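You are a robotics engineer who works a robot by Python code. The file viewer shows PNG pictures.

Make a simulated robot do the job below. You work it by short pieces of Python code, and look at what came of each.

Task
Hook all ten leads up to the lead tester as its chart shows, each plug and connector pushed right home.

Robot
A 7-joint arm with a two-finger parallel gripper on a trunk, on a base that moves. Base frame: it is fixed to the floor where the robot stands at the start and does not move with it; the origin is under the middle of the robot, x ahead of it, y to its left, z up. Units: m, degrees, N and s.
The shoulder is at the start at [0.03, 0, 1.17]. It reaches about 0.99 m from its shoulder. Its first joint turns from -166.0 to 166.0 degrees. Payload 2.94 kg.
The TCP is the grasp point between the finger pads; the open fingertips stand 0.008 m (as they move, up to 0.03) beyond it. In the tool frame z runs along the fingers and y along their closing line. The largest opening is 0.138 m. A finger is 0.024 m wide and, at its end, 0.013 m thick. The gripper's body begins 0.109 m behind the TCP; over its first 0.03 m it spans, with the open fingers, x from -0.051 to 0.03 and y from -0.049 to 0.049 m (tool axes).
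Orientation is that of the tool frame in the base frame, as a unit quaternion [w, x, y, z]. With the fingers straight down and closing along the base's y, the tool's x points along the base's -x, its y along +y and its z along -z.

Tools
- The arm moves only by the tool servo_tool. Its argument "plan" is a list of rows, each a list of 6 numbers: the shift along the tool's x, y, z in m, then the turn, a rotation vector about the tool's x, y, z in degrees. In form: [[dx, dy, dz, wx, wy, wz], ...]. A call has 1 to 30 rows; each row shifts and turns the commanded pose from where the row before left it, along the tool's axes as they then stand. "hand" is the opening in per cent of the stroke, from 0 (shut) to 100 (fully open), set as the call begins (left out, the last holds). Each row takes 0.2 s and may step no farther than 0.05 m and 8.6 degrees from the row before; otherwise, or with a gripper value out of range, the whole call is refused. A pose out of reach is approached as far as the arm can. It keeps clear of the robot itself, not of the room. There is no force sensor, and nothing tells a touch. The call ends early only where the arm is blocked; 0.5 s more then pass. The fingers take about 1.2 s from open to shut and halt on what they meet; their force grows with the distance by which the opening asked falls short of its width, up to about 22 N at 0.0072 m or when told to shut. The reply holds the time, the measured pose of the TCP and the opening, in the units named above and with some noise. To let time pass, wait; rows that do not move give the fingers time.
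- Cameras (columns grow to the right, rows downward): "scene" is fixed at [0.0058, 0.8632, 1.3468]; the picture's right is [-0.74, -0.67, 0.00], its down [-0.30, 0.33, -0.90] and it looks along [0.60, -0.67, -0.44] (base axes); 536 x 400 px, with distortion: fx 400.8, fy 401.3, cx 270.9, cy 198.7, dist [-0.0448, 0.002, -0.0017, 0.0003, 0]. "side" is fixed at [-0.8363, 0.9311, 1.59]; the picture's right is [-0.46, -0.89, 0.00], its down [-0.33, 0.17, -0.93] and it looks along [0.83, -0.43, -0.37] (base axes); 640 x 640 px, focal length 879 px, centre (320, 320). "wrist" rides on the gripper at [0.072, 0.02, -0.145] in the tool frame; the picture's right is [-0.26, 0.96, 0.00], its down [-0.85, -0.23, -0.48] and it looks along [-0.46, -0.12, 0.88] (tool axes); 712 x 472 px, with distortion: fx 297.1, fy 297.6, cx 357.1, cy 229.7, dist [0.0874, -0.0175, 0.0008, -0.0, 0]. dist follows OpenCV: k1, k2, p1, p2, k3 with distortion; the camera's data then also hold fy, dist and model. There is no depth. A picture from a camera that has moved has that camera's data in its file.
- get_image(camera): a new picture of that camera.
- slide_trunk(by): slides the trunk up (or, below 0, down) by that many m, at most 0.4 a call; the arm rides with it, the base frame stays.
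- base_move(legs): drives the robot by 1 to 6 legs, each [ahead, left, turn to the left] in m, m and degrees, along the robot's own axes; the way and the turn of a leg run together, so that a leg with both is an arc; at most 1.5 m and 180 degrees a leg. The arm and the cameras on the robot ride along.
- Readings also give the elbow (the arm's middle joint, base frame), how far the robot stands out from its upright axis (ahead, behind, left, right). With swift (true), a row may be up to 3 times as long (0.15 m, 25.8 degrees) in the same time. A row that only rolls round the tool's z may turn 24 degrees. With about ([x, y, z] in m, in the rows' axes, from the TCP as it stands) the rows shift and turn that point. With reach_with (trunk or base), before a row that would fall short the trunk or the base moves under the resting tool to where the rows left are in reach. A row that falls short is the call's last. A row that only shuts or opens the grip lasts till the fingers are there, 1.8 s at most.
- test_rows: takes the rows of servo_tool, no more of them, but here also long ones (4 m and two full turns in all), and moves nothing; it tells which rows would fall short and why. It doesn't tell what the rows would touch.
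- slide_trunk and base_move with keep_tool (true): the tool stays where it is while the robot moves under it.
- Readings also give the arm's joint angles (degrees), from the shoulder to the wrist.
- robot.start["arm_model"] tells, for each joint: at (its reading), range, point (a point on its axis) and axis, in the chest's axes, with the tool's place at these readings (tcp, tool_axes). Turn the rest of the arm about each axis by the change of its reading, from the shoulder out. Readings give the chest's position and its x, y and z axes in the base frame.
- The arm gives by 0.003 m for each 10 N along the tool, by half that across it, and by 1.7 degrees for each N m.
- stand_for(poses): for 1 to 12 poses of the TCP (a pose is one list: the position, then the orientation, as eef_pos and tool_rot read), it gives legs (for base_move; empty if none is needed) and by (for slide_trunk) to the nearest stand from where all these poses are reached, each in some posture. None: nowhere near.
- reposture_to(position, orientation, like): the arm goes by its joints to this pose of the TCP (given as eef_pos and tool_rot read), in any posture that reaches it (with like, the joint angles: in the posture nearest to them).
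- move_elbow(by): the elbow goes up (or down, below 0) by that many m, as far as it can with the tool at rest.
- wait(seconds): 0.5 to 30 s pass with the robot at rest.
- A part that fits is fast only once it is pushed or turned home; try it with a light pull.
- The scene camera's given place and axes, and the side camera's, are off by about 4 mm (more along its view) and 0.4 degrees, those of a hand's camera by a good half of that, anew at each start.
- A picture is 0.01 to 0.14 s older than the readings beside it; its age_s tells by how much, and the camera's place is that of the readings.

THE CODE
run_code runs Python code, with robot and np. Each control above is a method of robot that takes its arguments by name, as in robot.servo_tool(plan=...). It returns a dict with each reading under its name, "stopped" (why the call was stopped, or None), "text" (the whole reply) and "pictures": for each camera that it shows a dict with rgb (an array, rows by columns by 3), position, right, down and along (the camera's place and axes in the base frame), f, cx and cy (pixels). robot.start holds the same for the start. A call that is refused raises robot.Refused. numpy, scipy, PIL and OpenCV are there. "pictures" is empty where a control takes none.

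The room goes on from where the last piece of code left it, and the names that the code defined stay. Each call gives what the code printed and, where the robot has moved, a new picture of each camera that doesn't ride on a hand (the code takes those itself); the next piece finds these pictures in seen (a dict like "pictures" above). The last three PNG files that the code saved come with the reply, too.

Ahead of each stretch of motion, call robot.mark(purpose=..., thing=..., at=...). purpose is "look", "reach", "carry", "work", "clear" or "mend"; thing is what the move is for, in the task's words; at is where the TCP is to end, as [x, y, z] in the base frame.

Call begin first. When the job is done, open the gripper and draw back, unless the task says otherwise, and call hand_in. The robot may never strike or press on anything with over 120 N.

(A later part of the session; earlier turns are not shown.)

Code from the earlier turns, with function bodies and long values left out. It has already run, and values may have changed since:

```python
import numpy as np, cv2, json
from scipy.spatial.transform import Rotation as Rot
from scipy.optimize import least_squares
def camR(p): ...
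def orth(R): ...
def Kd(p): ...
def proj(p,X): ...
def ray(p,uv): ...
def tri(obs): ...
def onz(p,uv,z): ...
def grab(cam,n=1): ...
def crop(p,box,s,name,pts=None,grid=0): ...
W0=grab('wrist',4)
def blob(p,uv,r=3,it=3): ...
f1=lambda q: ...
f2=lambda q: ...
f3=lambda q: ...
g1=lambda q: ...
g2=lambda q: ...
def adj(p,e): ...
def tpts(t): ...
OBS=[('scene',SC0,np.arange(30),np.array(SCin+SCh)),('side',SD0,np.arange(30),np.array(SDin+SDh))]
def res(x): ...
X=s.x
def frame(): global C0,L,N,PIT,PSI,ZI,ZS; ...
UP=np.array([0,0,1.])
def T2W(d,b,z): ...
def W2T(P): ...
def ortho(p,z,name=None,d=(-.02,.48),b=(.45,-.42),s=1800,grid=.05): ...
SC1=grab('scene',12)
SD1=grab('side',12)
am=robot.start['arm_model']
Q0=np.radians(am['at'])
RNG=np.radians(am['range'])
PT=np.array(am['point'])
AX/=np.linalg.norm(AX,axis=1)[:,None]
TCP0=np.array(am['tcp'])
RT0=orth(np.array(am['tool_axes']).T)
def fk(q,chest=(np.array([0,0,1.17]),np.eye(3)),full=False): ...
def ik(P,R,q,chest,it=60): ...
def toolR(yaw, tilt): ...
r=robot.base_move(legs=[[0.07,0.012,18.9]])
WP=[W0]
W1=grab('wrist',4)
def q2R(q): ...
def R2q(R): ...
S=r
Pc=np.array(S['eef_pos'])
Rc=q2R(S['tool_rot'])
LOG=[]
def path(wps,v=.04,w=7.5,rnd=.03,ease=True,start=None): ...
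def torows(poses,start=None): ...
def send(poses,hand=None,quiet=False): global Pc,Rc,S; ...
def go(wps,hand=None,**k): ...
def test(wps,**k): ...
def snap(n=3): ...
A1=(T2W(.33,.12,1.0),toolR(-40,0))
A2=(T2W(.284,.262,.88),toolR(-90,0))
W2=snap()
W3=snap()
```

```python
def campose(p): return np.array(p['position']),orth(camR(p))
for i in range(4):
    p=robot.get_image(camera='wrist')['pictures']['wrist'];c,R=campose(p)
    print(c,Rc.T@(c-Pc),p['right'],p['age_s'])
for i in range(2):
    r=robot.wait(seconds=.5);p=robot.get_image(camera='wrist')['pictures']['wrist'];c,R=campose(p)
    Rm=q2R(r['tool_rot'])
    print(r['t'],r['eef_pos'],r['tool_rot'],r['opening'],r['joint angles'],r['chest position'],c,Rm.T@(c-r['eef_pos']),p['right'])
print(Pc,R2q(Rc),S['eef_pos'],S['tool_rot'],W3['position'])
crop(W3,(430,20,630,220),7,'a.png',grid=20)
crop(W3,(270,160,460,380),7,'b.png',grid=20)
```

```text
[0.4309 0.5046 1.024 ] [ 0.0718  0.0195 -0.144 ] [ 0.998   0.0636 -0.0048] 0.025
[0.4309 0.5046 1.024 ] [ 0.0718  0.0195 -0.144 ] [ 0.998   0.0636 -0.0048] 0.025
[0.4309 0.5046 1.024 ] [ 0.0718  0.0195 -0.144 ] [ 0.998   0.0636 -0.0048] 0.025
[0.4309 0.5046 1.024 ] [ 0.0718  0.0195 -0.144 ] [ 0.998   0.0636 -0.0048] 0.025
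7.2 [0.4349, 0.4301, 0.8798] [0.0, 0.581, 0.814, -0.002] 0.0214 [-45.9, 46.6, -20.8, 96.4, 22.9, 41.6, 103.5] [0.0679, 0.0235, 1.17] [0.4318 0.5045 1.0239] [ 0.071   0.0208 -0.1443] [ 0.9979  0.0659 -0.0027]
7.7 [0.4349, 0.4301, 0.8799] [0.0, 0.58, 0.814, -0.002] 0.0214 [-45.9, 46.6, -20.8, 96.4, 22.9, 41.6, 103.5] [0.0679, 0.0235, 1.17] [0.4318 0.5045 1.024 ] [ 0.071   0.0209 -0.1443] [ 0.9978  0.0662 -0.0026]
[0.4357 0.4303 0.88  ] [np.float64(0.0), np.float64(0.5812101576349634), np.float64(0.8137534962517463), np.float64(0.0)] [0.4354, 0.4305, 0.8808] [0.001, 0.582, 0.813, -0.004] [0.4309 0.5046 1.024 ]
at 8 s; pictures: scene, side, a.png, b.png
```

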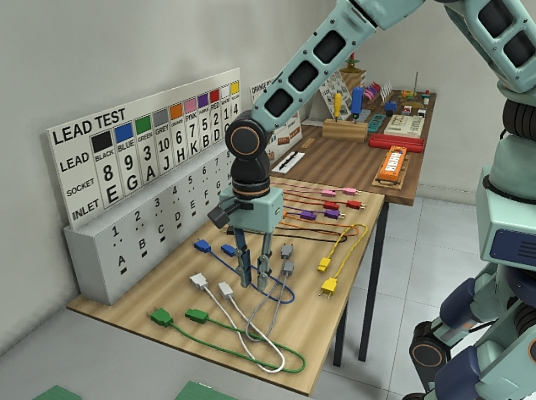

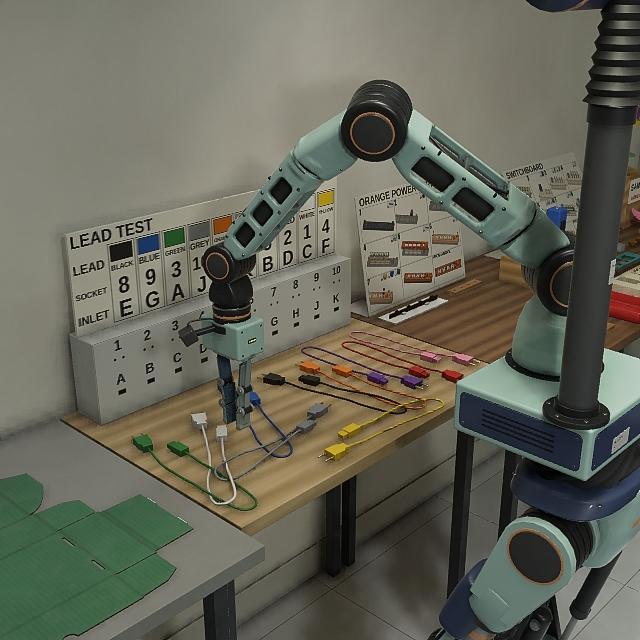

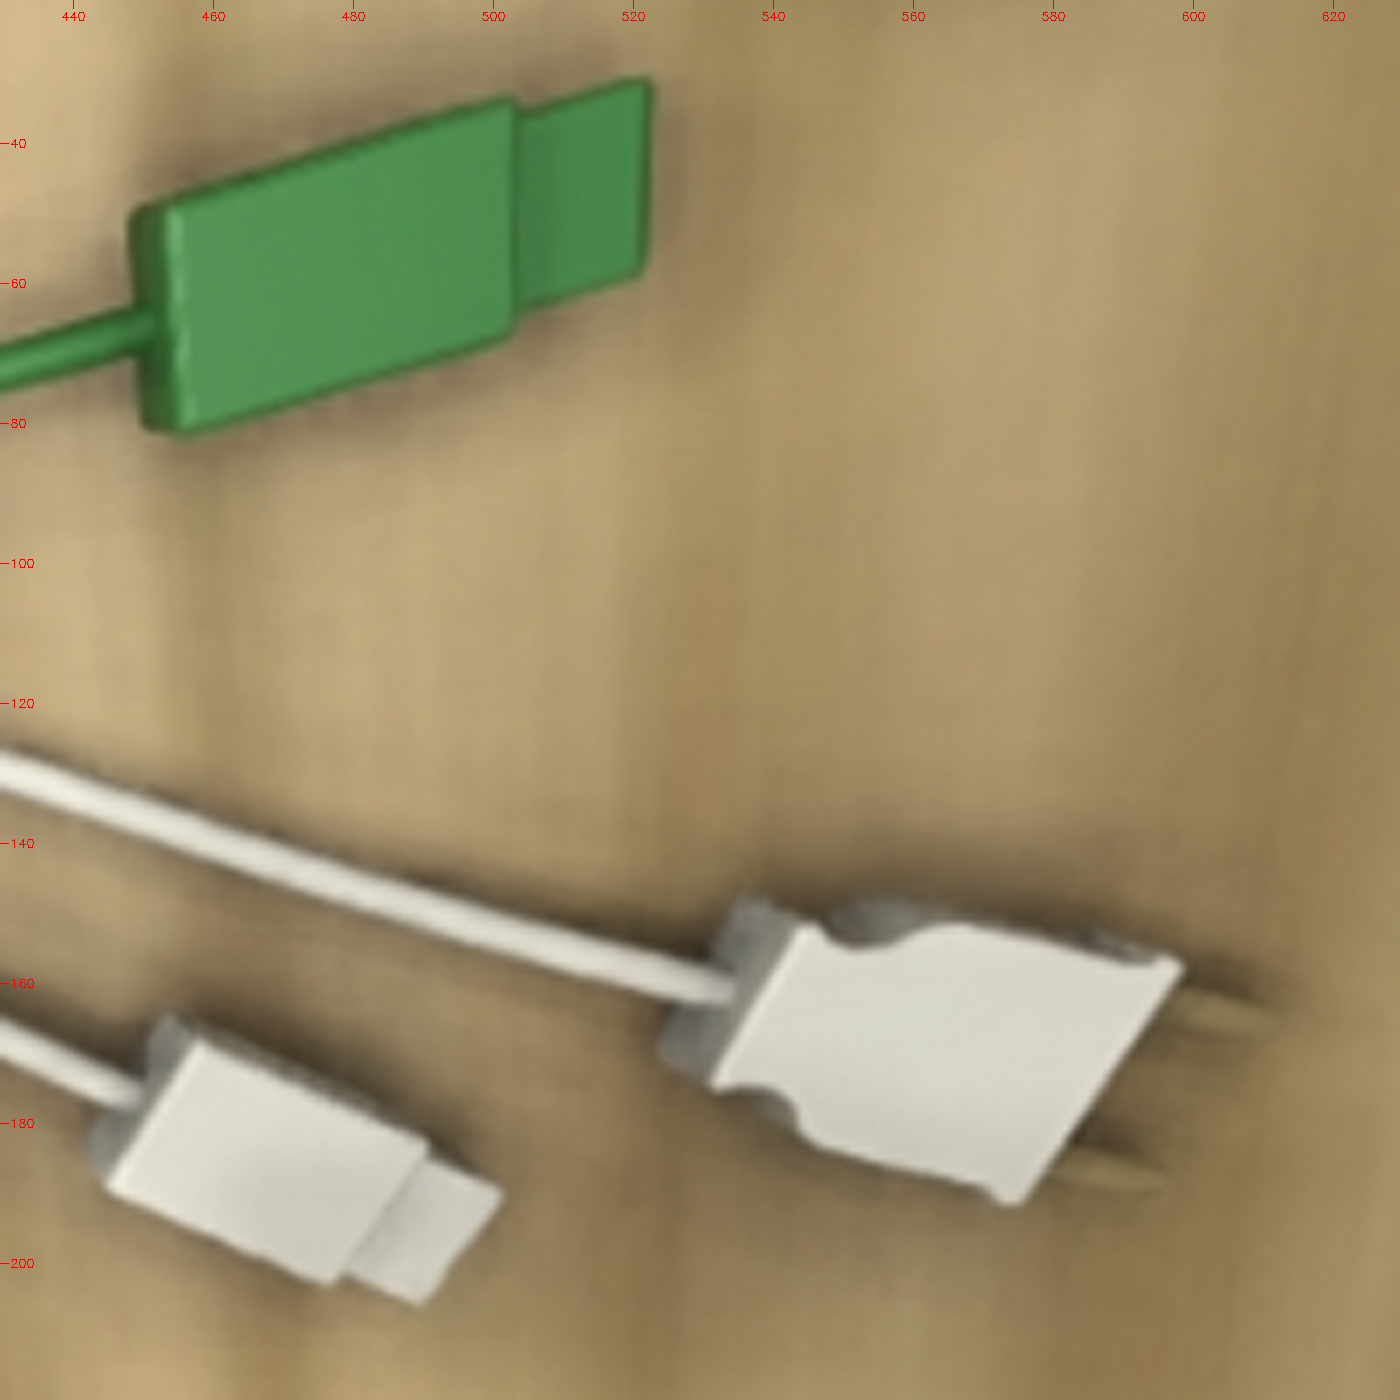

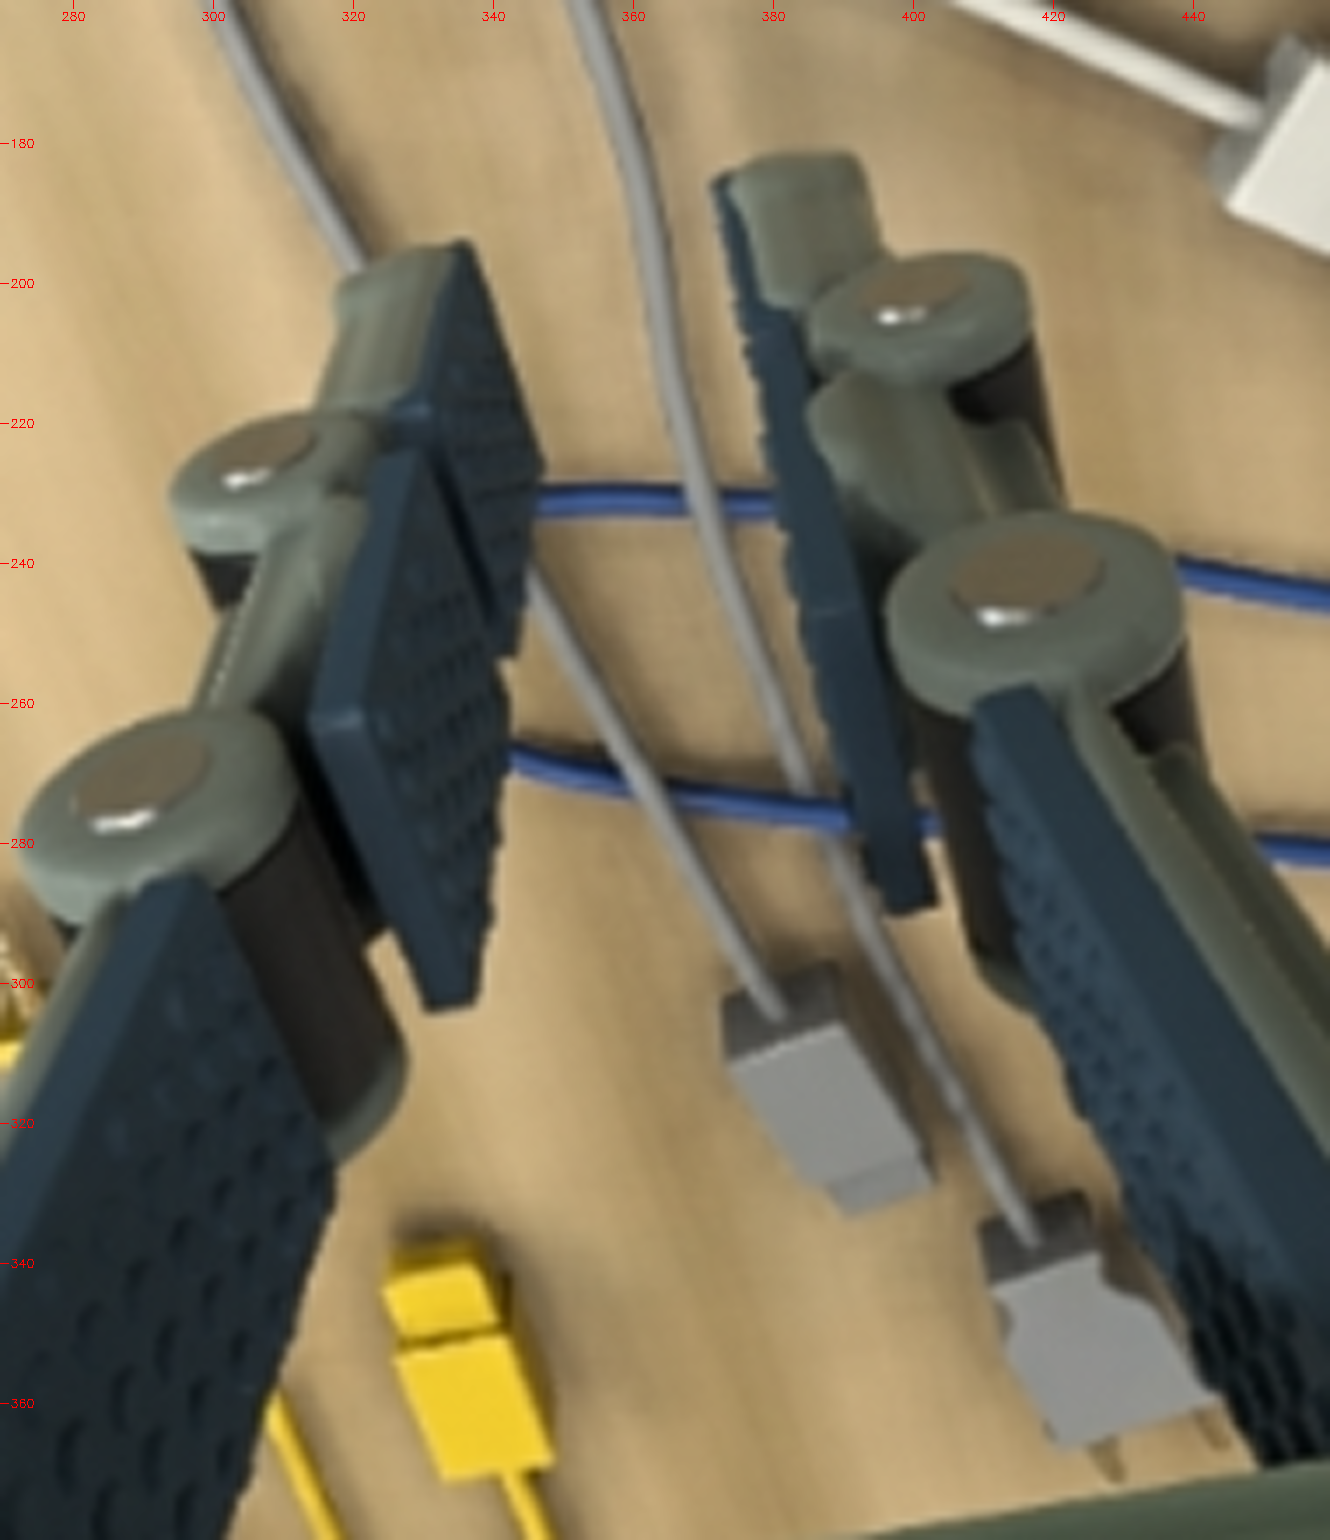

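```python
W3b=snap(4)
def shift(a,b,box):
    x0,y0,x1,y1=box
    A=a['rgb'][y0:y1,x0:x1].astype(np.float32).mean(2);B=b['rgb'][y0:y1,x0:x1].astype(np.float32).mean(2)
    M=np.eye(2,3,dtype=np.float32);cc,M=cv2.findTransformECC(A,B,M,cv2.MOTION_TRANSLATION,(3,100,1e-7),None,3);return M[:,2]
for box in[(440,20,540,90),(520,135,620,205),(140,15,240,135),(590,245,690,305)]:
    c=np.array([(box[0]+box[2])/2,(box[1]+box[3])/2]);P=onz(W3,c,.79)
    print(shift(W3,W3b,box),proj(W3b,P)[0]-c)
print('fingers',shift(W3,W3b,(275,260,310,290)))
crop(W2,(480,20,712,380),4,'a.png',grid=20)
crop(W2,(170,50,430,390),4,'b.png',grid=20)
crop(W1,(300,240,712,400),4,'c.png',grid=20)
```

```text
[-1.4129  1.2893] [-2.8868  2.9724]
[-1.745   1.0072] [-2.9204  2.3353]
[-0.7097  0.5976] [-1.9271  1.7773]
[-1.7514  0.8982] [-2.6794  2.1427]
fingers [ 0.1377 -0.0357]
at 8 s; pictures: a.png, b.png, c.png
```

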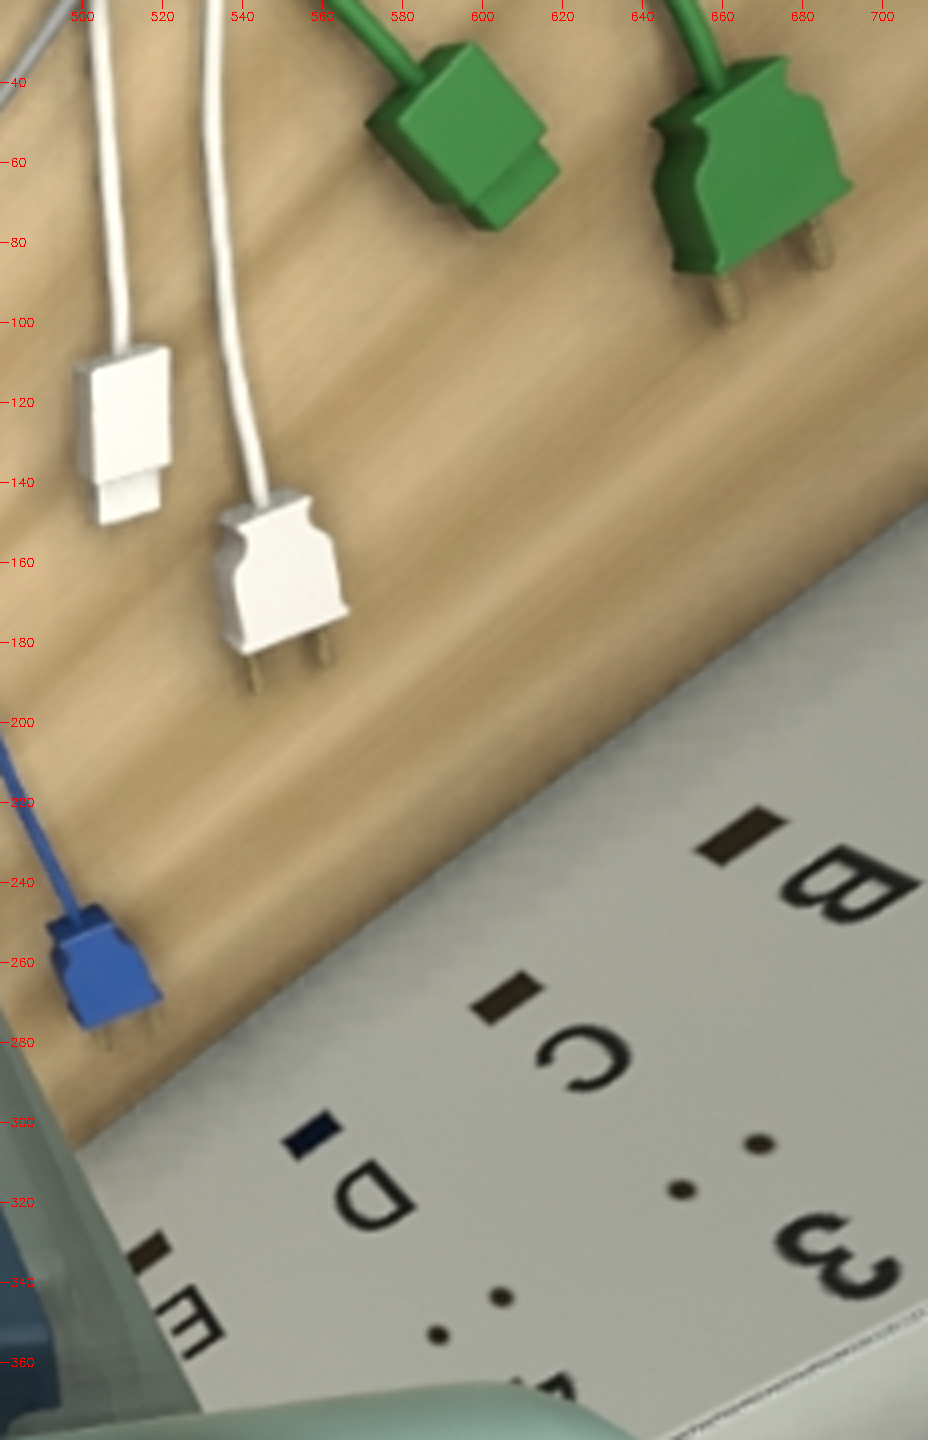

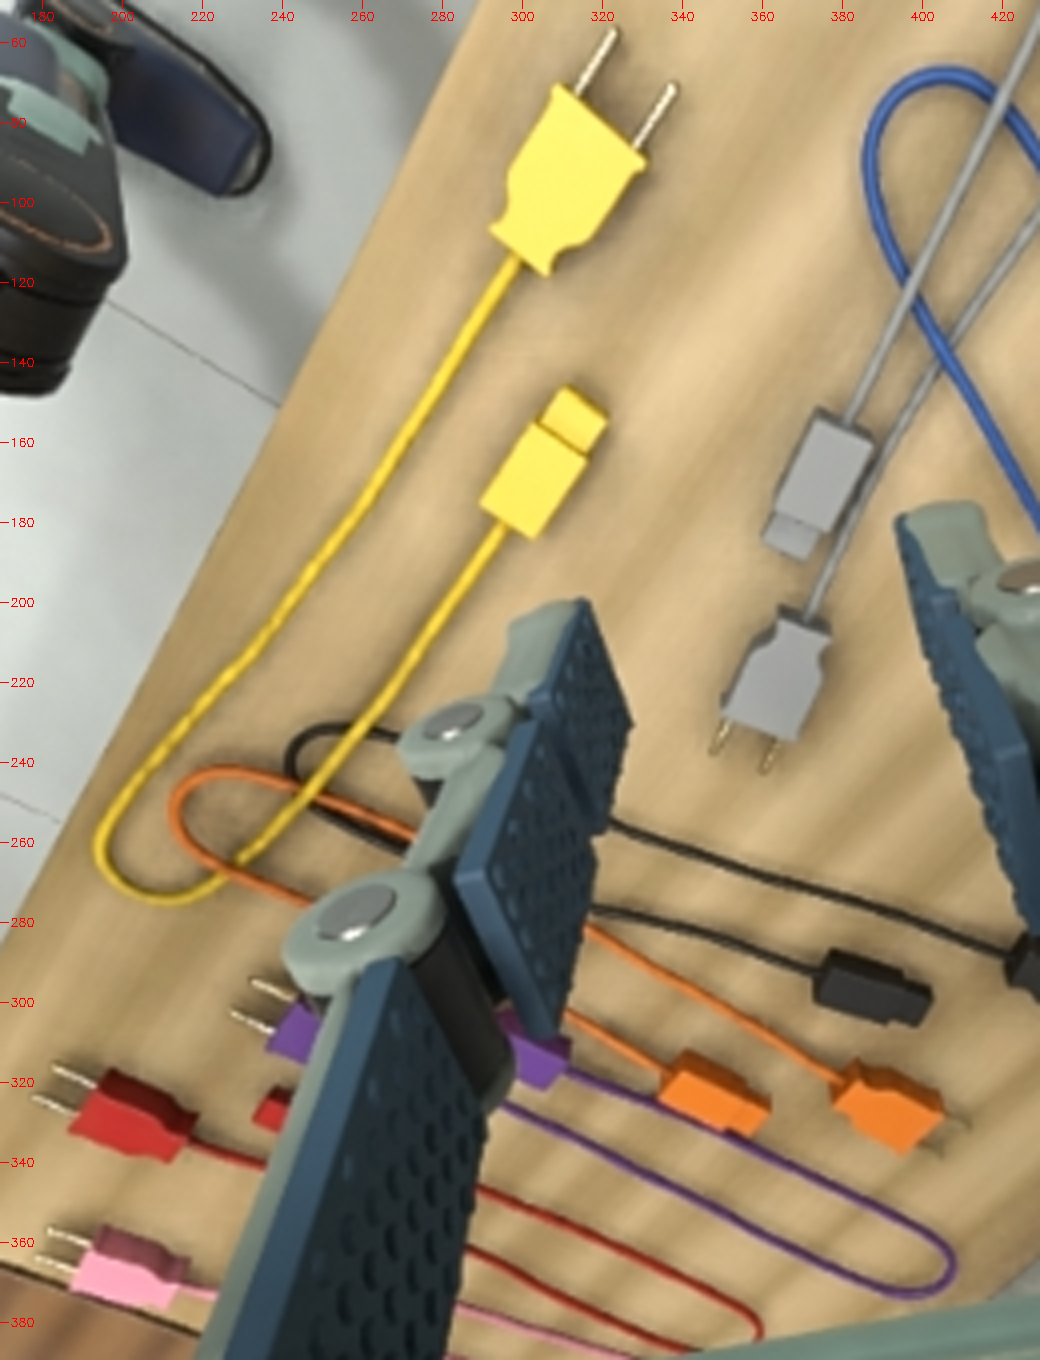

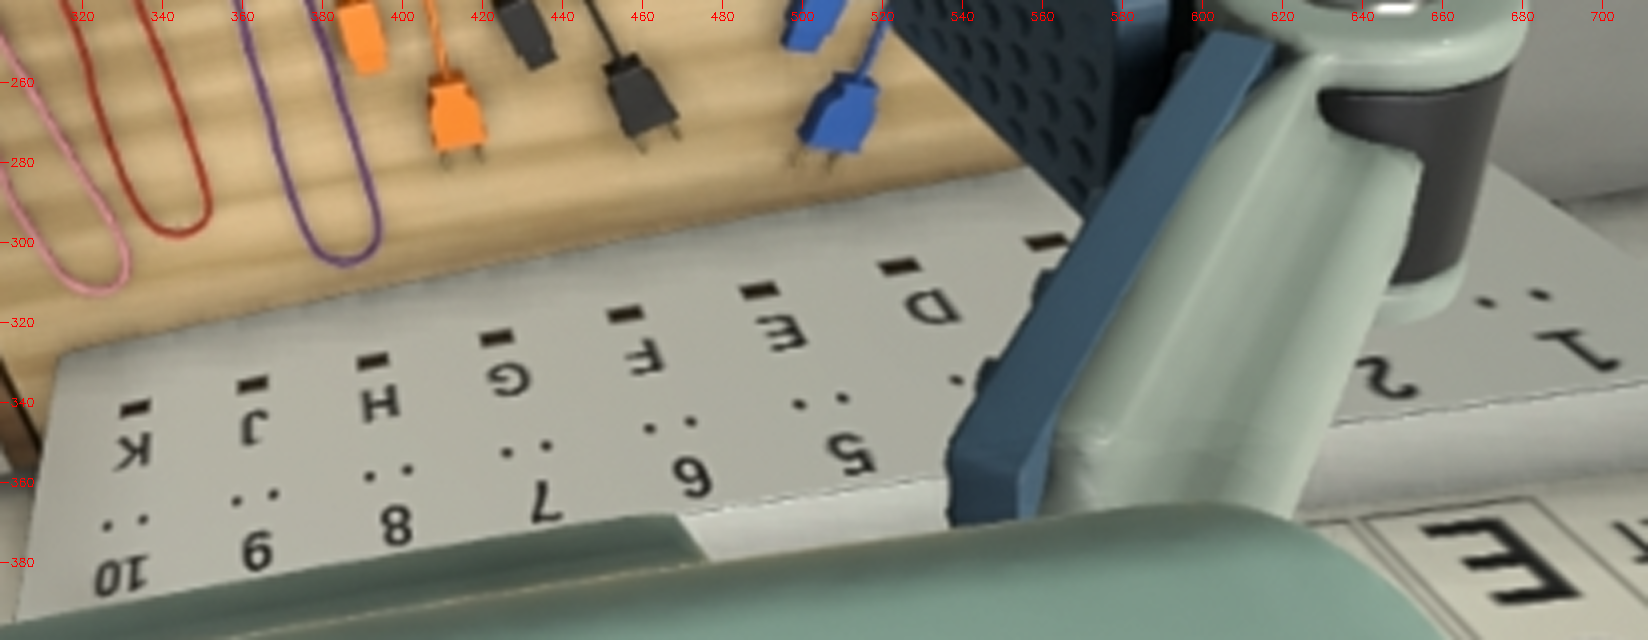

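```python
def cp(o,s): return lambda q:np.array([q[0]/s+o[0]-.5+.5/s,q[1]/s+o[1]-.5+.5/s])
def holes(p,pa,rmax=4,ids=range(30),mask=None):
    P=tpts(X);uv=proj(pa,P);out=[];I=[]
    for i in ids:
        dist=np.linalg.norm(P[i]-pa['position']);u=uv[i]
        ex=proj(pa,[P[i]+L*(.009 if i<10 else .003),P[i]+UP*(.005 if i<10 else .003),P[i]+L*(.009 if i<10 else .003)+UP*(.005 if i<10 else .003),P[i]+L*(.009 if i<10 else .003)-UP*(.005 if i<10 else .003)])-u
        r=int(np.ceil(np.linalg.norm(ex,axis=1).max()+1.5))
        if not(r+6<u[0]<p['rgb'].shape[1]-r-6 and r+6<u[1]<p['rgb'].shape[0]-r-6):continue
        try: b=blob(p,u,r,5)
        except: continue
        if np.linalg.norm(b-u)<rmax: out.append(b);I.append(i)
    return np.array(I),np.array(out)
c1=cp((300,240),4);c2=cp((480,20),4);c2b=cp((170,50),4);c3=cp((430,20),7)
w1={9:(135,408),8:(253,384),7:(373,361),6:(497,338),5:(626,314),4:(759,290),3:(899,266),29:(107,525),28:(142,519),27:(237,500),26:(273,494),25:(370,476),24:(406,470),23:(507,452),22:(545,446),21:(650,428),20:(690,421),19:(799,404),18:(842,398),11:(1486,302),10:(1539,294)}
w2={1:(741,835),2:(507,997),3:(312,1134),14:(759,1143),15:(682,1189),16:(501,1297),17:(438,1335)}
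OBS=OBS[:3]
OBS.append(('wrist',W1,np.array(list(w1)),np.array([blob(W1,c1(q),7 if i<10 else 3) for i,q in w1.items()])))
OBS.append(('wrist',W2,np.array(list(w2)),np.array([blob(W2,c2(q),15 if i<10 else 6) for i,q in w2.items()])))
# keypoints: RL,RR,FL,FR,TL,TR,bottom RL,bottom RR
KP=[('wc',W3,c3,[(201,1040),(105,1187),(431,1143),(333,1285),(504,1193),(420,1305),(165,1013),(85,1155)]),
('wp',W3,c3,[(805,922),(708,1087),(1187,963),(1017,1207),(1283,1022),(1168,1183),(745,895),(655,1053)]),
('gc',W3,c3,[(168,203),(181,438),(517,95),(514,336),(653,75),(644,273),(128,208),(142,432)]),
('wc',W2,c2,[(168,346),(91,366),(171,463),(94,484),(160,507),(101,525)]),
('wp',W2,c2,[(310,495),(233,518),(350,611),(245,656),(327,666),(256,694)]),
('gc',W2,c2,[(472,42),(398,122),(548,129),(472,203),(560,172),(497,230)]),
('gp',W2,c2,[(787,57),(693,118),(855,185),(718,274),(823,270),(732,324)]),
('yp',W2,c2b,[(490,229),(548,277),(555,84),(648,162),(617,28),(675,82)]),
('yc',W2,c2b,[(480,503),(531,539),(535,423),(587,460),(565,387),(609,419)]),
('yp',W0,cp((330,30),4),[(1113,168),(1123,206),(1246,72),(1256,153),(1297,51),(1302,105)]),
('yc',W0,cp((330,30),4),[(934,356),(947,400),(1020,308),(1034,353),(1058,294),(1065,329)]),
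('yc',W3,cp((270,160),7),[(553,1464),(445,1482),(503,1334),(394,1353),(472,1262),(383,1288)]),
]
names=['wc','wp','gc','gp','yp','yc']
init={'wc':(.185,.218,-35),'wp':(.115,.21,-30),'gc':(.17,.318,0),'gp':(.105,.343,-12),'yp':(.398,.146,88),'yc':(.365,.07,88)}
def kpm(kind,D):
    Lc,wc,hc,Ln,wn,hn,Lp,wf,wr,hp,Lpin=D
    if kind=='c': return np.array([[-Lc,wc,2*hc],[-Lc,-wc,2*hc],[0,wc,2*hc],[0,-wc,2*hc],[Ln,wn,hc+hn],[Ln,-wn,hc+hn],[-Lc,wc,0],[-Lc,-wc,0]])
    return np.array([[-Lp,wr,2*hp],[-Lp,-wr,2*hp],[0,wf,2*hp],[0,-wf,2*hp],[Lpin,.0095,hp],[Lpin,-.0095,hp],[-Lp,wr,0],[-Lp,-wr,0]])
VW=[W0,W1,W2,W3]
def vi(p): return [i for i,q in enumerate(VW) if q is p][0]
def res2(x):
    t=x[:7];P=tpts(t);E={'scene':x[7:13],'side':x[13:19],'wrist':x[19:25]};zt=x[25];D=x[26:37];O=x[37:55].reshape(6,3);V=x[55:].reshape(-1,6);r=[]
    cam=lambda c,p: adj(p,E[c]+(V[vi(p)] if c=='wrist' else 0))
    for c,p,i,uv in OBS: r.append((proj(cam(c,p),P[i])-uv).ravel()/.2)
    for nm,p,f,pts in KP:
        o=O[names.index(nm)];M=Rot.from_euler('z',o[2]).apply(kpm(nm[1],D))+[o[0],o[1],zt]
        r.append((proj(cam('wrist',p),M[:len(pts)])-np.array([f(q) for q in pts])).ravel()/.5)
    for c,s in(('scene',1),('side',1),('wrist',.6)): r.append(E[c]/(s*np.array([.004,.004,.008,.007,.007,.007])))
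    r.append((V/np.array([.0006]*3+[.002]*3)).ravel())
    r.append([(t[3]-zt-.055)/.003,(t[6]-.019)/.0001])
    return np.concatenate(r)
x0=np.r_[X[:25],.78,[.033,.0095,.0075,.015,.008,.0045,.042,.014,.009,.0075,.019],np.ravel([[*T2W(d,b,0)[:2],PSI+np.radians(y)] for d,b,y in[init[n] for n in names]]),np.zeros(24)]
s=least_squares(res2,x0,loss='soft_l1',x_scale='jac');X=s.x;sd=np.sqrt(np.diag(np.linalg.inv(s.jac.T@s.jac)))
print(X[:7],np.degrees(X[2]),sd[:7]);print(X[7:25].reshape(3,6),sd[19:25]);print('zt',X[25],sd[25]);print('D',X[26:37]*1000,sd[26:37]*1000);print(X[55:].reshape(-1,6)*1000,np.std(s.fun))
frame();ZT=X[25];EW=X[19:25].copy()
# finger tip in the tool frame
def toolcam(p,P,R):
    q=dict(p);q['position']=R.T@(np.array(p['position'])-P);M=orth(camR(p))@R;q['right'],q['down'],q['along']=M;return q
for p in (W0,W1,W2,W3,W3b):
    if 'Pc' in p: print(toolcam(p,p['Pc'],p['Rc'])['position'])
print(toolcam(W0,np.array(robot.start['eef_pos']),q2R(robot.start['tool_rot']))['position'],camR(toolcam(W0,np.array(robot.start['eef_pos']),q2R(robot.start['tool_rot']))))
```

```text
[0.7888 0.2729 0.331  0.8362 0.9062 0.068  0.019 ] 18.96717975661095 [0.0013 0.001  0.0023 0.0035 0.0034 0.0002 0.0001]
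[[-0.0001  0.0006 -0.0005  0.0041 -0.0044 -0.0008]
 [ 0.0009  0.0008 -0.0033  0.0037 -0.0045 -0.0023]
 [-0.0008 -0.0007 -0.0042 -0.0006  0.0027 -0.    ]] [0.0012 0.0017 0.003  0.0021 0.0022 0.0021]
zt 0.7821222703786549 0.0032324680799800014
D [30.8952  9.5076  6.3011 12.9251  7.6912  2.9401 40.0788 14.367   9.3568  6.3665 19.3404] [0.2528 0.1089 0.3076 0.2867 0.1418 0.5372 0.3109 0.1811 0.1407 0.2719 0.3077]
[[ 0.1521  0.1495  0.0276  1.6734 -2.6293 -0.3471]
 [-0.1067 -0.0691  0.1571 -1.3172  0.8394  0.5977]
 [-0.1937 -0.085  -0.2315 -0.2368  0.7378  0.4788]
 [ 0.0961 -0.0327 -0.0128 -0.083   0.6733 -0.7559]] 3.9348039676438895
[ 0.071   0.0176 -0.1431]
[ 0.0718  0.0195 -0.144 ]
[ 0.0714  0.0204 -0.144 ]
[ 0.0712  0.0191 -0.1452] [[-0.2629  0.9648  0.0008]
 [-0.8484 -0.2308 -0.4764]
 [-0.4594 -0.126   0.8792]]
at 8 s; pictures: none, as the robot has not moved
```

```python
k=0
for c,p,i,uv in OBS:
    n=2*len(i);print(c,i,(s.fun[k:k+n]*.2).round(1));k+=n
for nm,p,f,pts in KP:
    n=2*len(pts);print(nm,vi(p),(s.fun[k:k+n]*.5).round(1));k+=n
```

```text
scene [ 0  1  2  3  4  5  6  7  8  9 10 11 12 13 14 15 16 17 18 19 20 21 22 23 24 25 26 27 28 29] [-0.  -0.  -0.  -0.1  0.1 -0.1  0.  -0.1 -0.1 -0.  -0.   0.  -0.   0.1 -0.  -0.1  0.   0.2  0.1 -0.  -0.   0.1  0.1  0.1 -0.   0.  -0.1  0.   0.1 -0.   0.1
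  0.  -0.1  0.  -0.  -0.1 -0.  -0.   0.  -0.   0.   0.   0.  -0.  -0.2  0.1  0.1 -0.   0.  -0.1  0.  -0.   0.1 -0.   0.  -0.  -0.   0.  -0.5  0.1]
side [ 0  1  2  3  4  5  6  7  8  9 10 11 12 13 14 15 16 17 18 19 20 21 22 23 24 25 26 27 28 29] [ 0.  -0.  -0.1 -0.  -0.  -0.  -0.  -0.   0.1 -0.  -0.1  0.   0.  -0.  -0.1 -0.   0.1 -0.  -0.   0.  -0.   0.  -0.   0.  -0.   0.  -0.   0.  -0.   0.   0.
  0.   0.  -0.   0.1 -0.   0.  -0.1  0.1 -0.   0.  -0.  -0.1  0.   0.1 -0.   0.   0.   0.  -0.   0.  -0.  -0.   0.  -0.   0.   0.   0.1 -0.   0. ]
wrist [ 9  8  7  3 18 19] [ 0.   0.   0.   0.   0.   0.   0.8  0.2 -0.2 -0.1 -0.1 -0.1]
wrist [ 9  8  7  6  5  4  3 29 28 27 26 25 24 23 22 21 20 19 18 11 10] [ 0.  -0.1 -0.  -0.1  0.1  0.1 -0.1 -0.5 -0.   0.2 -0.  -0.1  0.   0.1  0.   0.   0.1 -0.  -0.   0.  -0.   0.1 -0.   0.   0.   0.1  0.  -0.1 -0.   0.  -0.
 -0.   0.   0.1 -0.1 -0.  -0.1 -0.1  0.  -0.  -0.  -0. ]
wrist [ 1  2  3 14 15 16 17] [ 0.   0.1 -0.1 -0.  -2.6 -2.6  0.  -0.   0.1 -0.   0.1  0.1  0.1  0.1]
wc 3 [-0.4  0.4  0.2  0.3 -0.   0.5 -0.2  0.1 -0.  -0.3  0.4 -0.6  0.4 -0.3 -0.6 -0.5]
wp 3 [-0.   0.1  0.2  0.1 -0.1 -0.3  0.3 -0.1 -0.3  0.7 -0.   0.2 -0.3 -0.1 -0.1 -0. ]
gc 3 [-0.4  0.3 -0.4 -0.7  0.2  0.2 -0.   0.   0.2  0.1  0.2 -0.3  0.3  0.3  0.3 -0.7]
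wc 2 [ 0.1  0.2  0.3  1.1 -0.4 -0.1  0.7 -0.1 -0.6 -0.  -0.2 -0.5]
wp 2 [ 0.  -0.1  1.2  1.9 -0.1  0.1 -0.4 -0.6  0.2  0.2  1.1 -0.3]
gc 2 [-0.2 -0.6 -1.  -0.4 -0.1 -0.1 -0.4  0.4  0.1 -0.   0.4  0.3]
gp 2 [-0.  -0.8  0.1 -0.1 -0.4  0.9 -0.8  0.5  0.2 -0.2  1.  -0.1]
yp 2 [ 0.   0.5  0.1  0.2  0.2 -0.2 -0.2  0.2  0.  -0.2  0.5 -0. ]
yc 2 [-0.3 -0.4  0.2 -0.2 -0.3 -0.4  0.1  0.2 -0.1  0.  -0.2  0.2]
yp 0 [ 0.7 -2.6  0.2  0.3 -0.3 -0.2 -0.5 -0.2 -0.2 -0.1 -0.2 -0.1]
yc 0 [ 0.6  0.2  0.1 -0.1  1.   0.5 -0.   0.4 -0.3 -0.1 -0.2  0.3]
yc 3 [-15.7   2.4  15.4  -2.5 -15.3   3.1  16.5  -2.1 -11.9   2.8  14.   -3. ]
at 8 s; pictures: none, as the robot has not moved
```

```python
nm,p,f,pts=KP[-1];KP[-1]=(nm,p,f,[pts[i] for i in(1,0,3,2,5,4)])
OBS[4][3][2]=blob(W2,c2((312,1134)),9)
s=least_squares(res2,X,loss='soft_l1',x_scale='jac');X=s.x;sd=np.sqrt(np.diag(np.linalg.inv(s.jac.T@s.jac)))
print(X[:7],np.degrees(X[2]),sd[:7]);print(X[7:25].reshape(3,6),sd[19:25]);print('zt',X[25],sd[25]);print('D',X[26:37]*1000,sd[26:37]*1000);print(X[55:].reshape(-1,6)*1000,np.std(s.fun))
frame();ZT=X[25];EW=X[19:25].copy()
CT=toolcam(W0,np.array(robot.start['eef_pos']),q2R(robot.start['tool_rot']));CT['position']=np.array([.072,.02,-.145])
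R_=camR(CT);CT['right']=np.array([-.2629,.9648,0]);CT['right']/=np.linalg.norm(CT['right']);CT['along']=np.array([-.4596,-.1252,.8792]);CT['along']/=np.linalg.norm(CT['along']);CT['down']=np.cross(CT['along'],CT['right'])
CTa=adj(CT,EW)
def ony(p,uv,y):
    v=ray(p,uv)[0];o=np.array(p['position']);return o+v*(y-o[1])/v[1]
cb=cp((270,160),7)
print('open 21.4: left pad tip near,far',ony(CTa,cb((469,241)),-.0107),ony(CTa,cb((545,470)),-.0107),'base near/far',ony(CTa,cb((432,410)),-.0107),ony(CTa,cb((517,657)),-.0107))
print('open 48.2',ony(CTa,c2b((586,598)),-.0241),ony(CTa,c2b((634,724)),-.0241))
print('open 138',ony(CTa,(237.5,232.3),-.069),ony(CTa,(255.5,265),-.069),ony(CTa,f3((612,566)),.069),ony(CTa,f3((620,722)),.069))
print('right tip',ray(CTa,cb((710,181))),CTa['position'])
W3a=adj(W3b,EW)
ortho(W3a,ZT+.0127,'a.png',d=(.08,.44),b=(.40,.02),s=4000,grid=.02)
```

```text
[0.7889 0.2731 0.3306 0.8364 0.9063 0.068  0.019 ] 18.943671743628343 [0.0012 0.001  0.0023 0.0034 0.0034 0.0002 0.0001]
[[-0.0004  0.0003 -0.0009  0.0043 -0.0045 -0.0009]
 [ 0.0008  0.0005 -0.0037  0.0039 -0.0044 -0.0025]
 [-0.0006 -0.0012 -0.0039  0.0004  0.0018 -0.0005]] [0.0011 0.0017 0.003  0.0019 0.0021 0.0021]
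zt 0.7820149194843503 0.0032756213007462155
D [30.9568  9.565   6.1996 12.8149  7.7536  3.0815 40.1019 14.3621  9.3478  6.3339 19.3373] [0.2411 0.1006 0.2969 0.2639 0.1342 0.4907 0.3076 0.1786 0.1404 0.267  0.3079]
[[ 0.1565  0.1622  0.0928  1.3246 -2.2379 -0.5525]
 [-0.1019 -0.0424  0.1092 -1.2938  1.4593  0.5771]
 [-0.2471 -0.1672 -0.2775  0.337   0.7851  0.1883]
 [ 0.143  -0.02    0.0056 -0.2631 -0.0371 -0.3191]] 0.6955058731396692
open 21.4: left pad tip near,far [ 0.0118 -0.0107  0.0262] [-0.0124 -0.0107  0.0267] base near/far [ 0.0133 -0.0107 -0.0107] [-0.0087 -0.0107 -0.0112]
open 48.2 [ 0.0119 -0.0241  0.0261] [-0.0121 -0.0241  0.0272]
open 138 [ 0.012  -0.069   0.0044] [-0.0122 -0.069   0.0048] [0.0128 0.069  0.0014] [-0.0103  0.069   0.0026]
right tip [[-0.3418 -0.0471  0.9386]] [ 0.075   0.0201 -0.1478]
at 8 s; pictures: a.png
```

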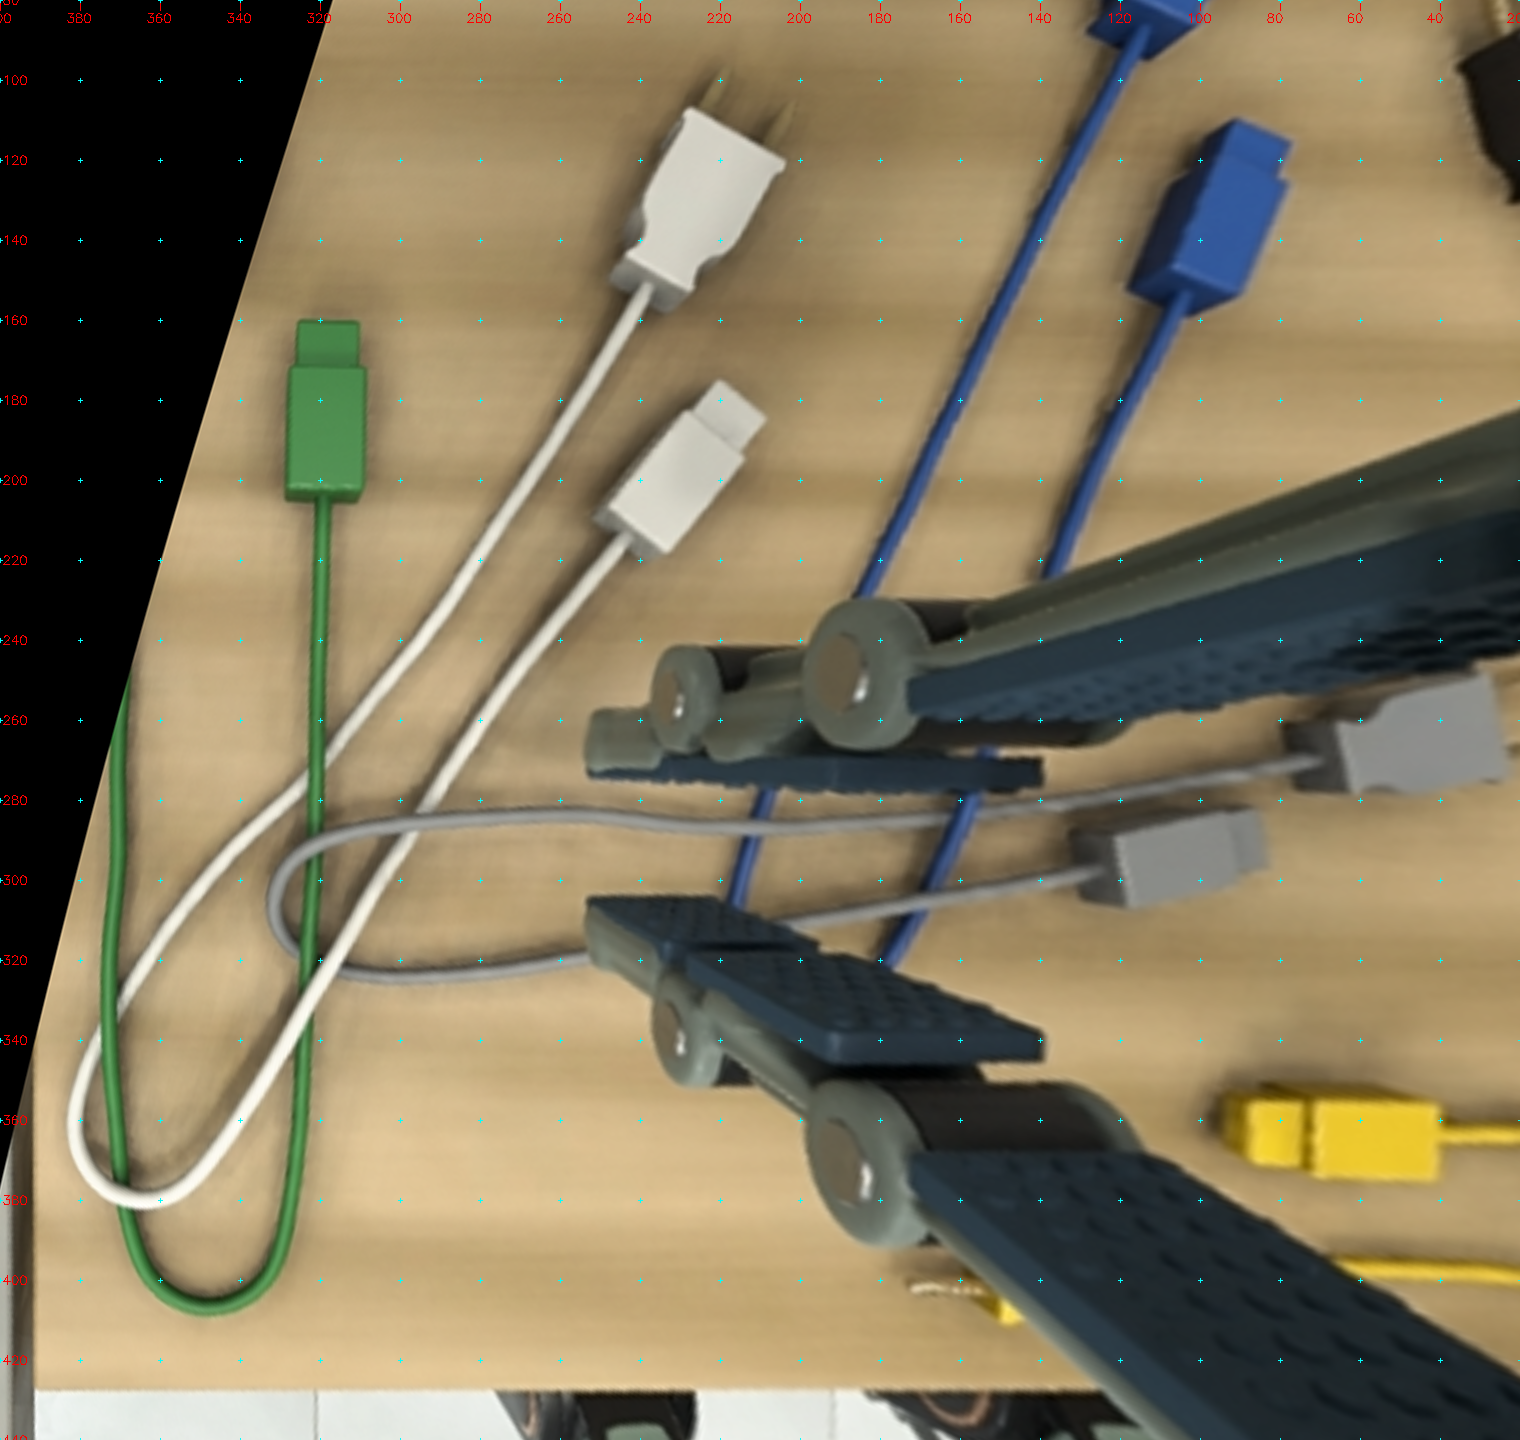

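```python
Rg=toolR(-90,0)
robot.mark(purpose='reach',thing='grey lead',at=T2W(.285,.253,.8105).round(3).tolist())
go([(T2W(.285,.253,.84),Rg),(T2W(.285,.253,.8105),Rg)],v=.025)
send([(Pc,Rc)],hand=0)
robot.mark(purpose='work',thing='grey lead',at=T2W(.30,.33,1.22).round(3).tolist())
go([(T2W(.285,.255,.87),Rg),(T2W(.295,.285,.99),Rg)],v=.025)
w=snap();crop(w,(0,0,712,472),2,'a.png')
crop(grab('side',2),(100,280,420,540),4,'b.png')
```

```text
t 8.9 at dbz [285.  253.  810.5] err dbz [ 1.2 -0.5 -0.1] rot [-0.07 -0.09  0.11] open 0.0214 q [-42.8, 53.5, -17.5, 96.9, 25.7, 33.5, 100.2] 
t 9.6 at dbz [285.  253.  810.5] err dbz [ 1.2 -0.4  0.1] rot [-0.07 -0.09  0.11] open 0.0032 q [-42.8, 53.5, -17.4, 97.0, 25.7, 33.5, 100.2] 
t 11.8 at dbz [295. 285. 990.] err dbz [-0.9 -2.5  0.4] rot [-0.07 -0.09  0.11] open 0.0032 q [-51.7, 35.9, -25.3, 94.6, 18.0, 53.6, 109.7]
at 12 s; pictures: scene, side, a.png, b.png
```

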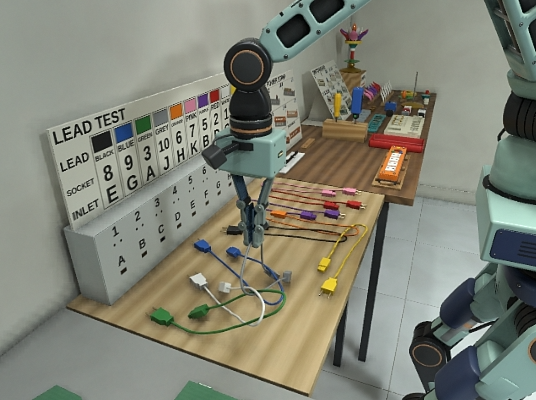

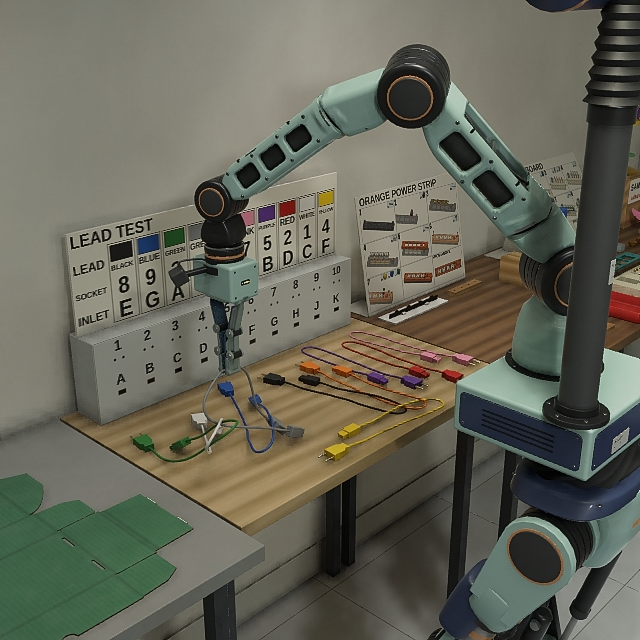

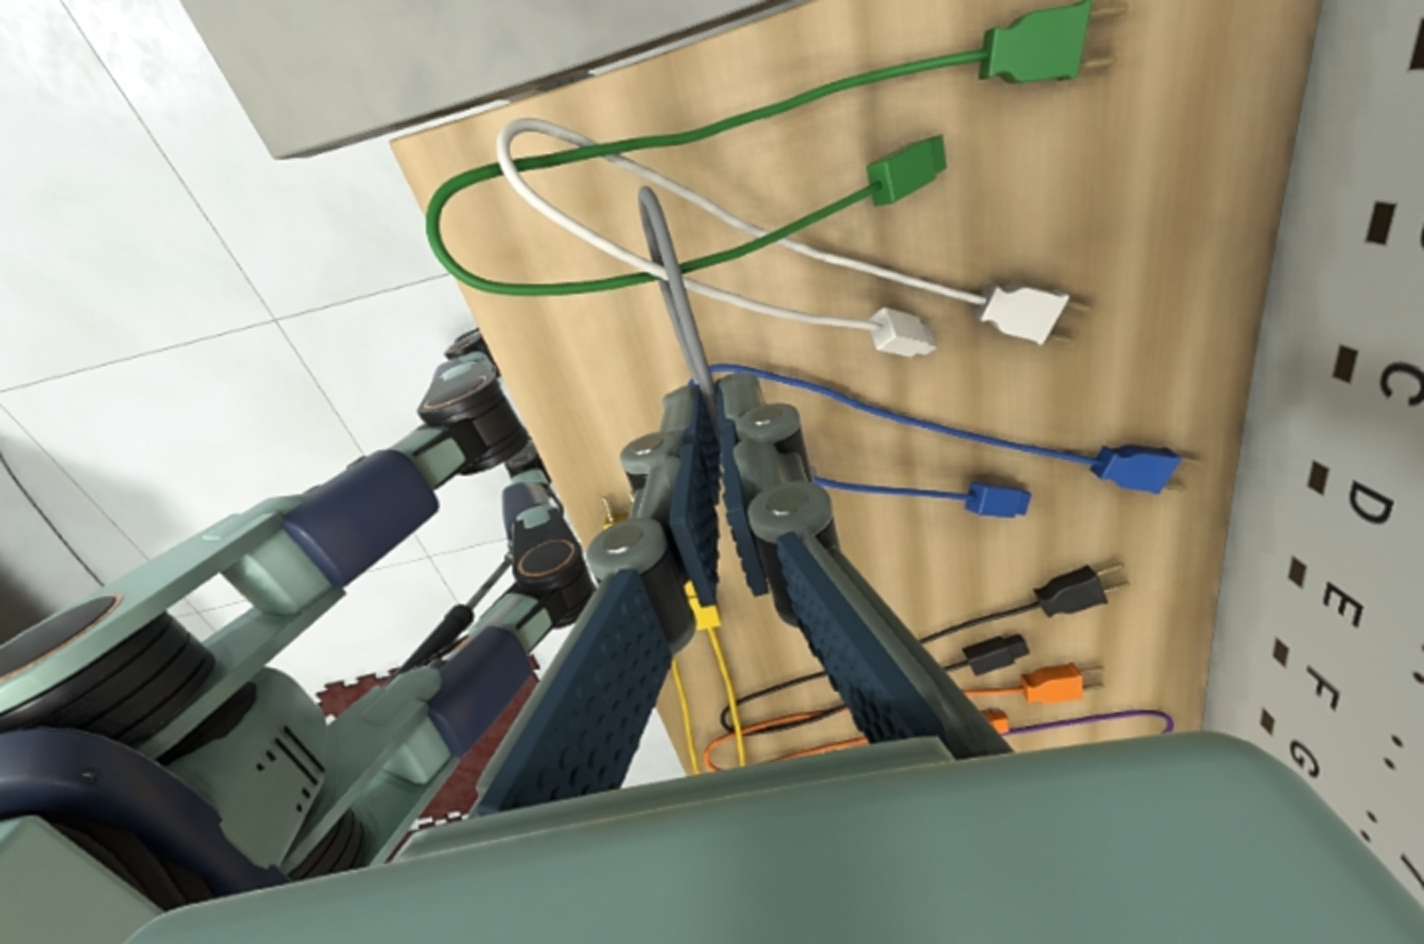

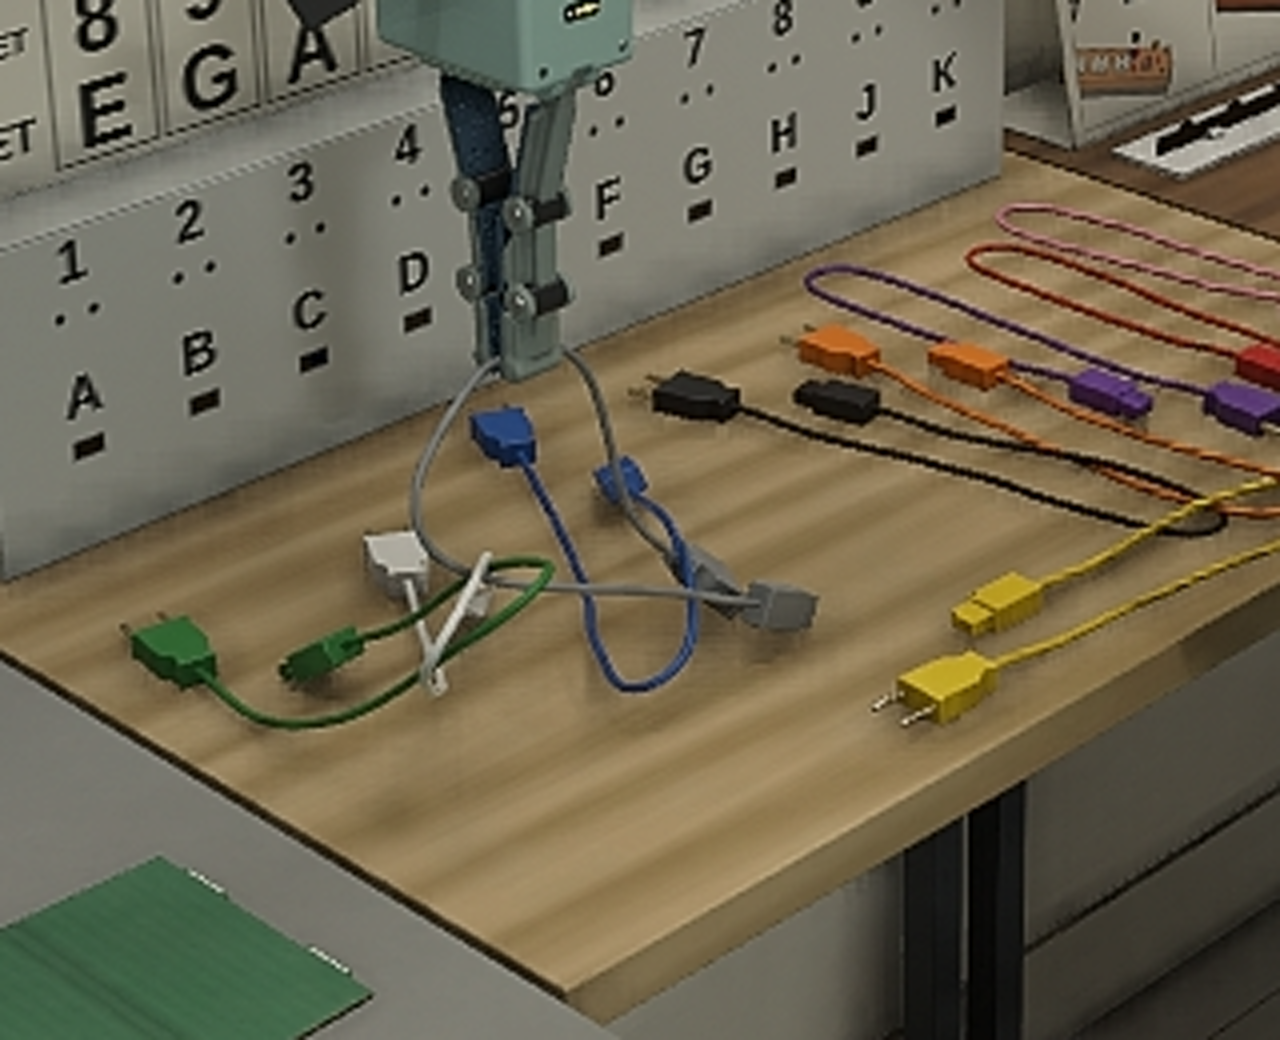

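```python
go([(T2W(.305,.37,1.04),Rg),(T2W(.31,.41,1.08),Rg)],v=.02)
w=snap();crop(w,(0,0,712,472),2,'a.png')
crop(grab('side',2),(60,260,380,540),4,'b.png')
crop(grab('scene',2),(100,150,380,390),4,'c.png')
```

```text
t 14.3 at dbz [ 310.  410. 1080.] err dbz [ 0.3  0.4 -0.4] rot [-0.07 -0.09  0.11] open 0.0032 q [-59.1, 40.1, -24.8, 70.7, 16.3, 72.5, 124.4]
at 19 s; pictures: scene, side, a.png, b.png, c.png
```

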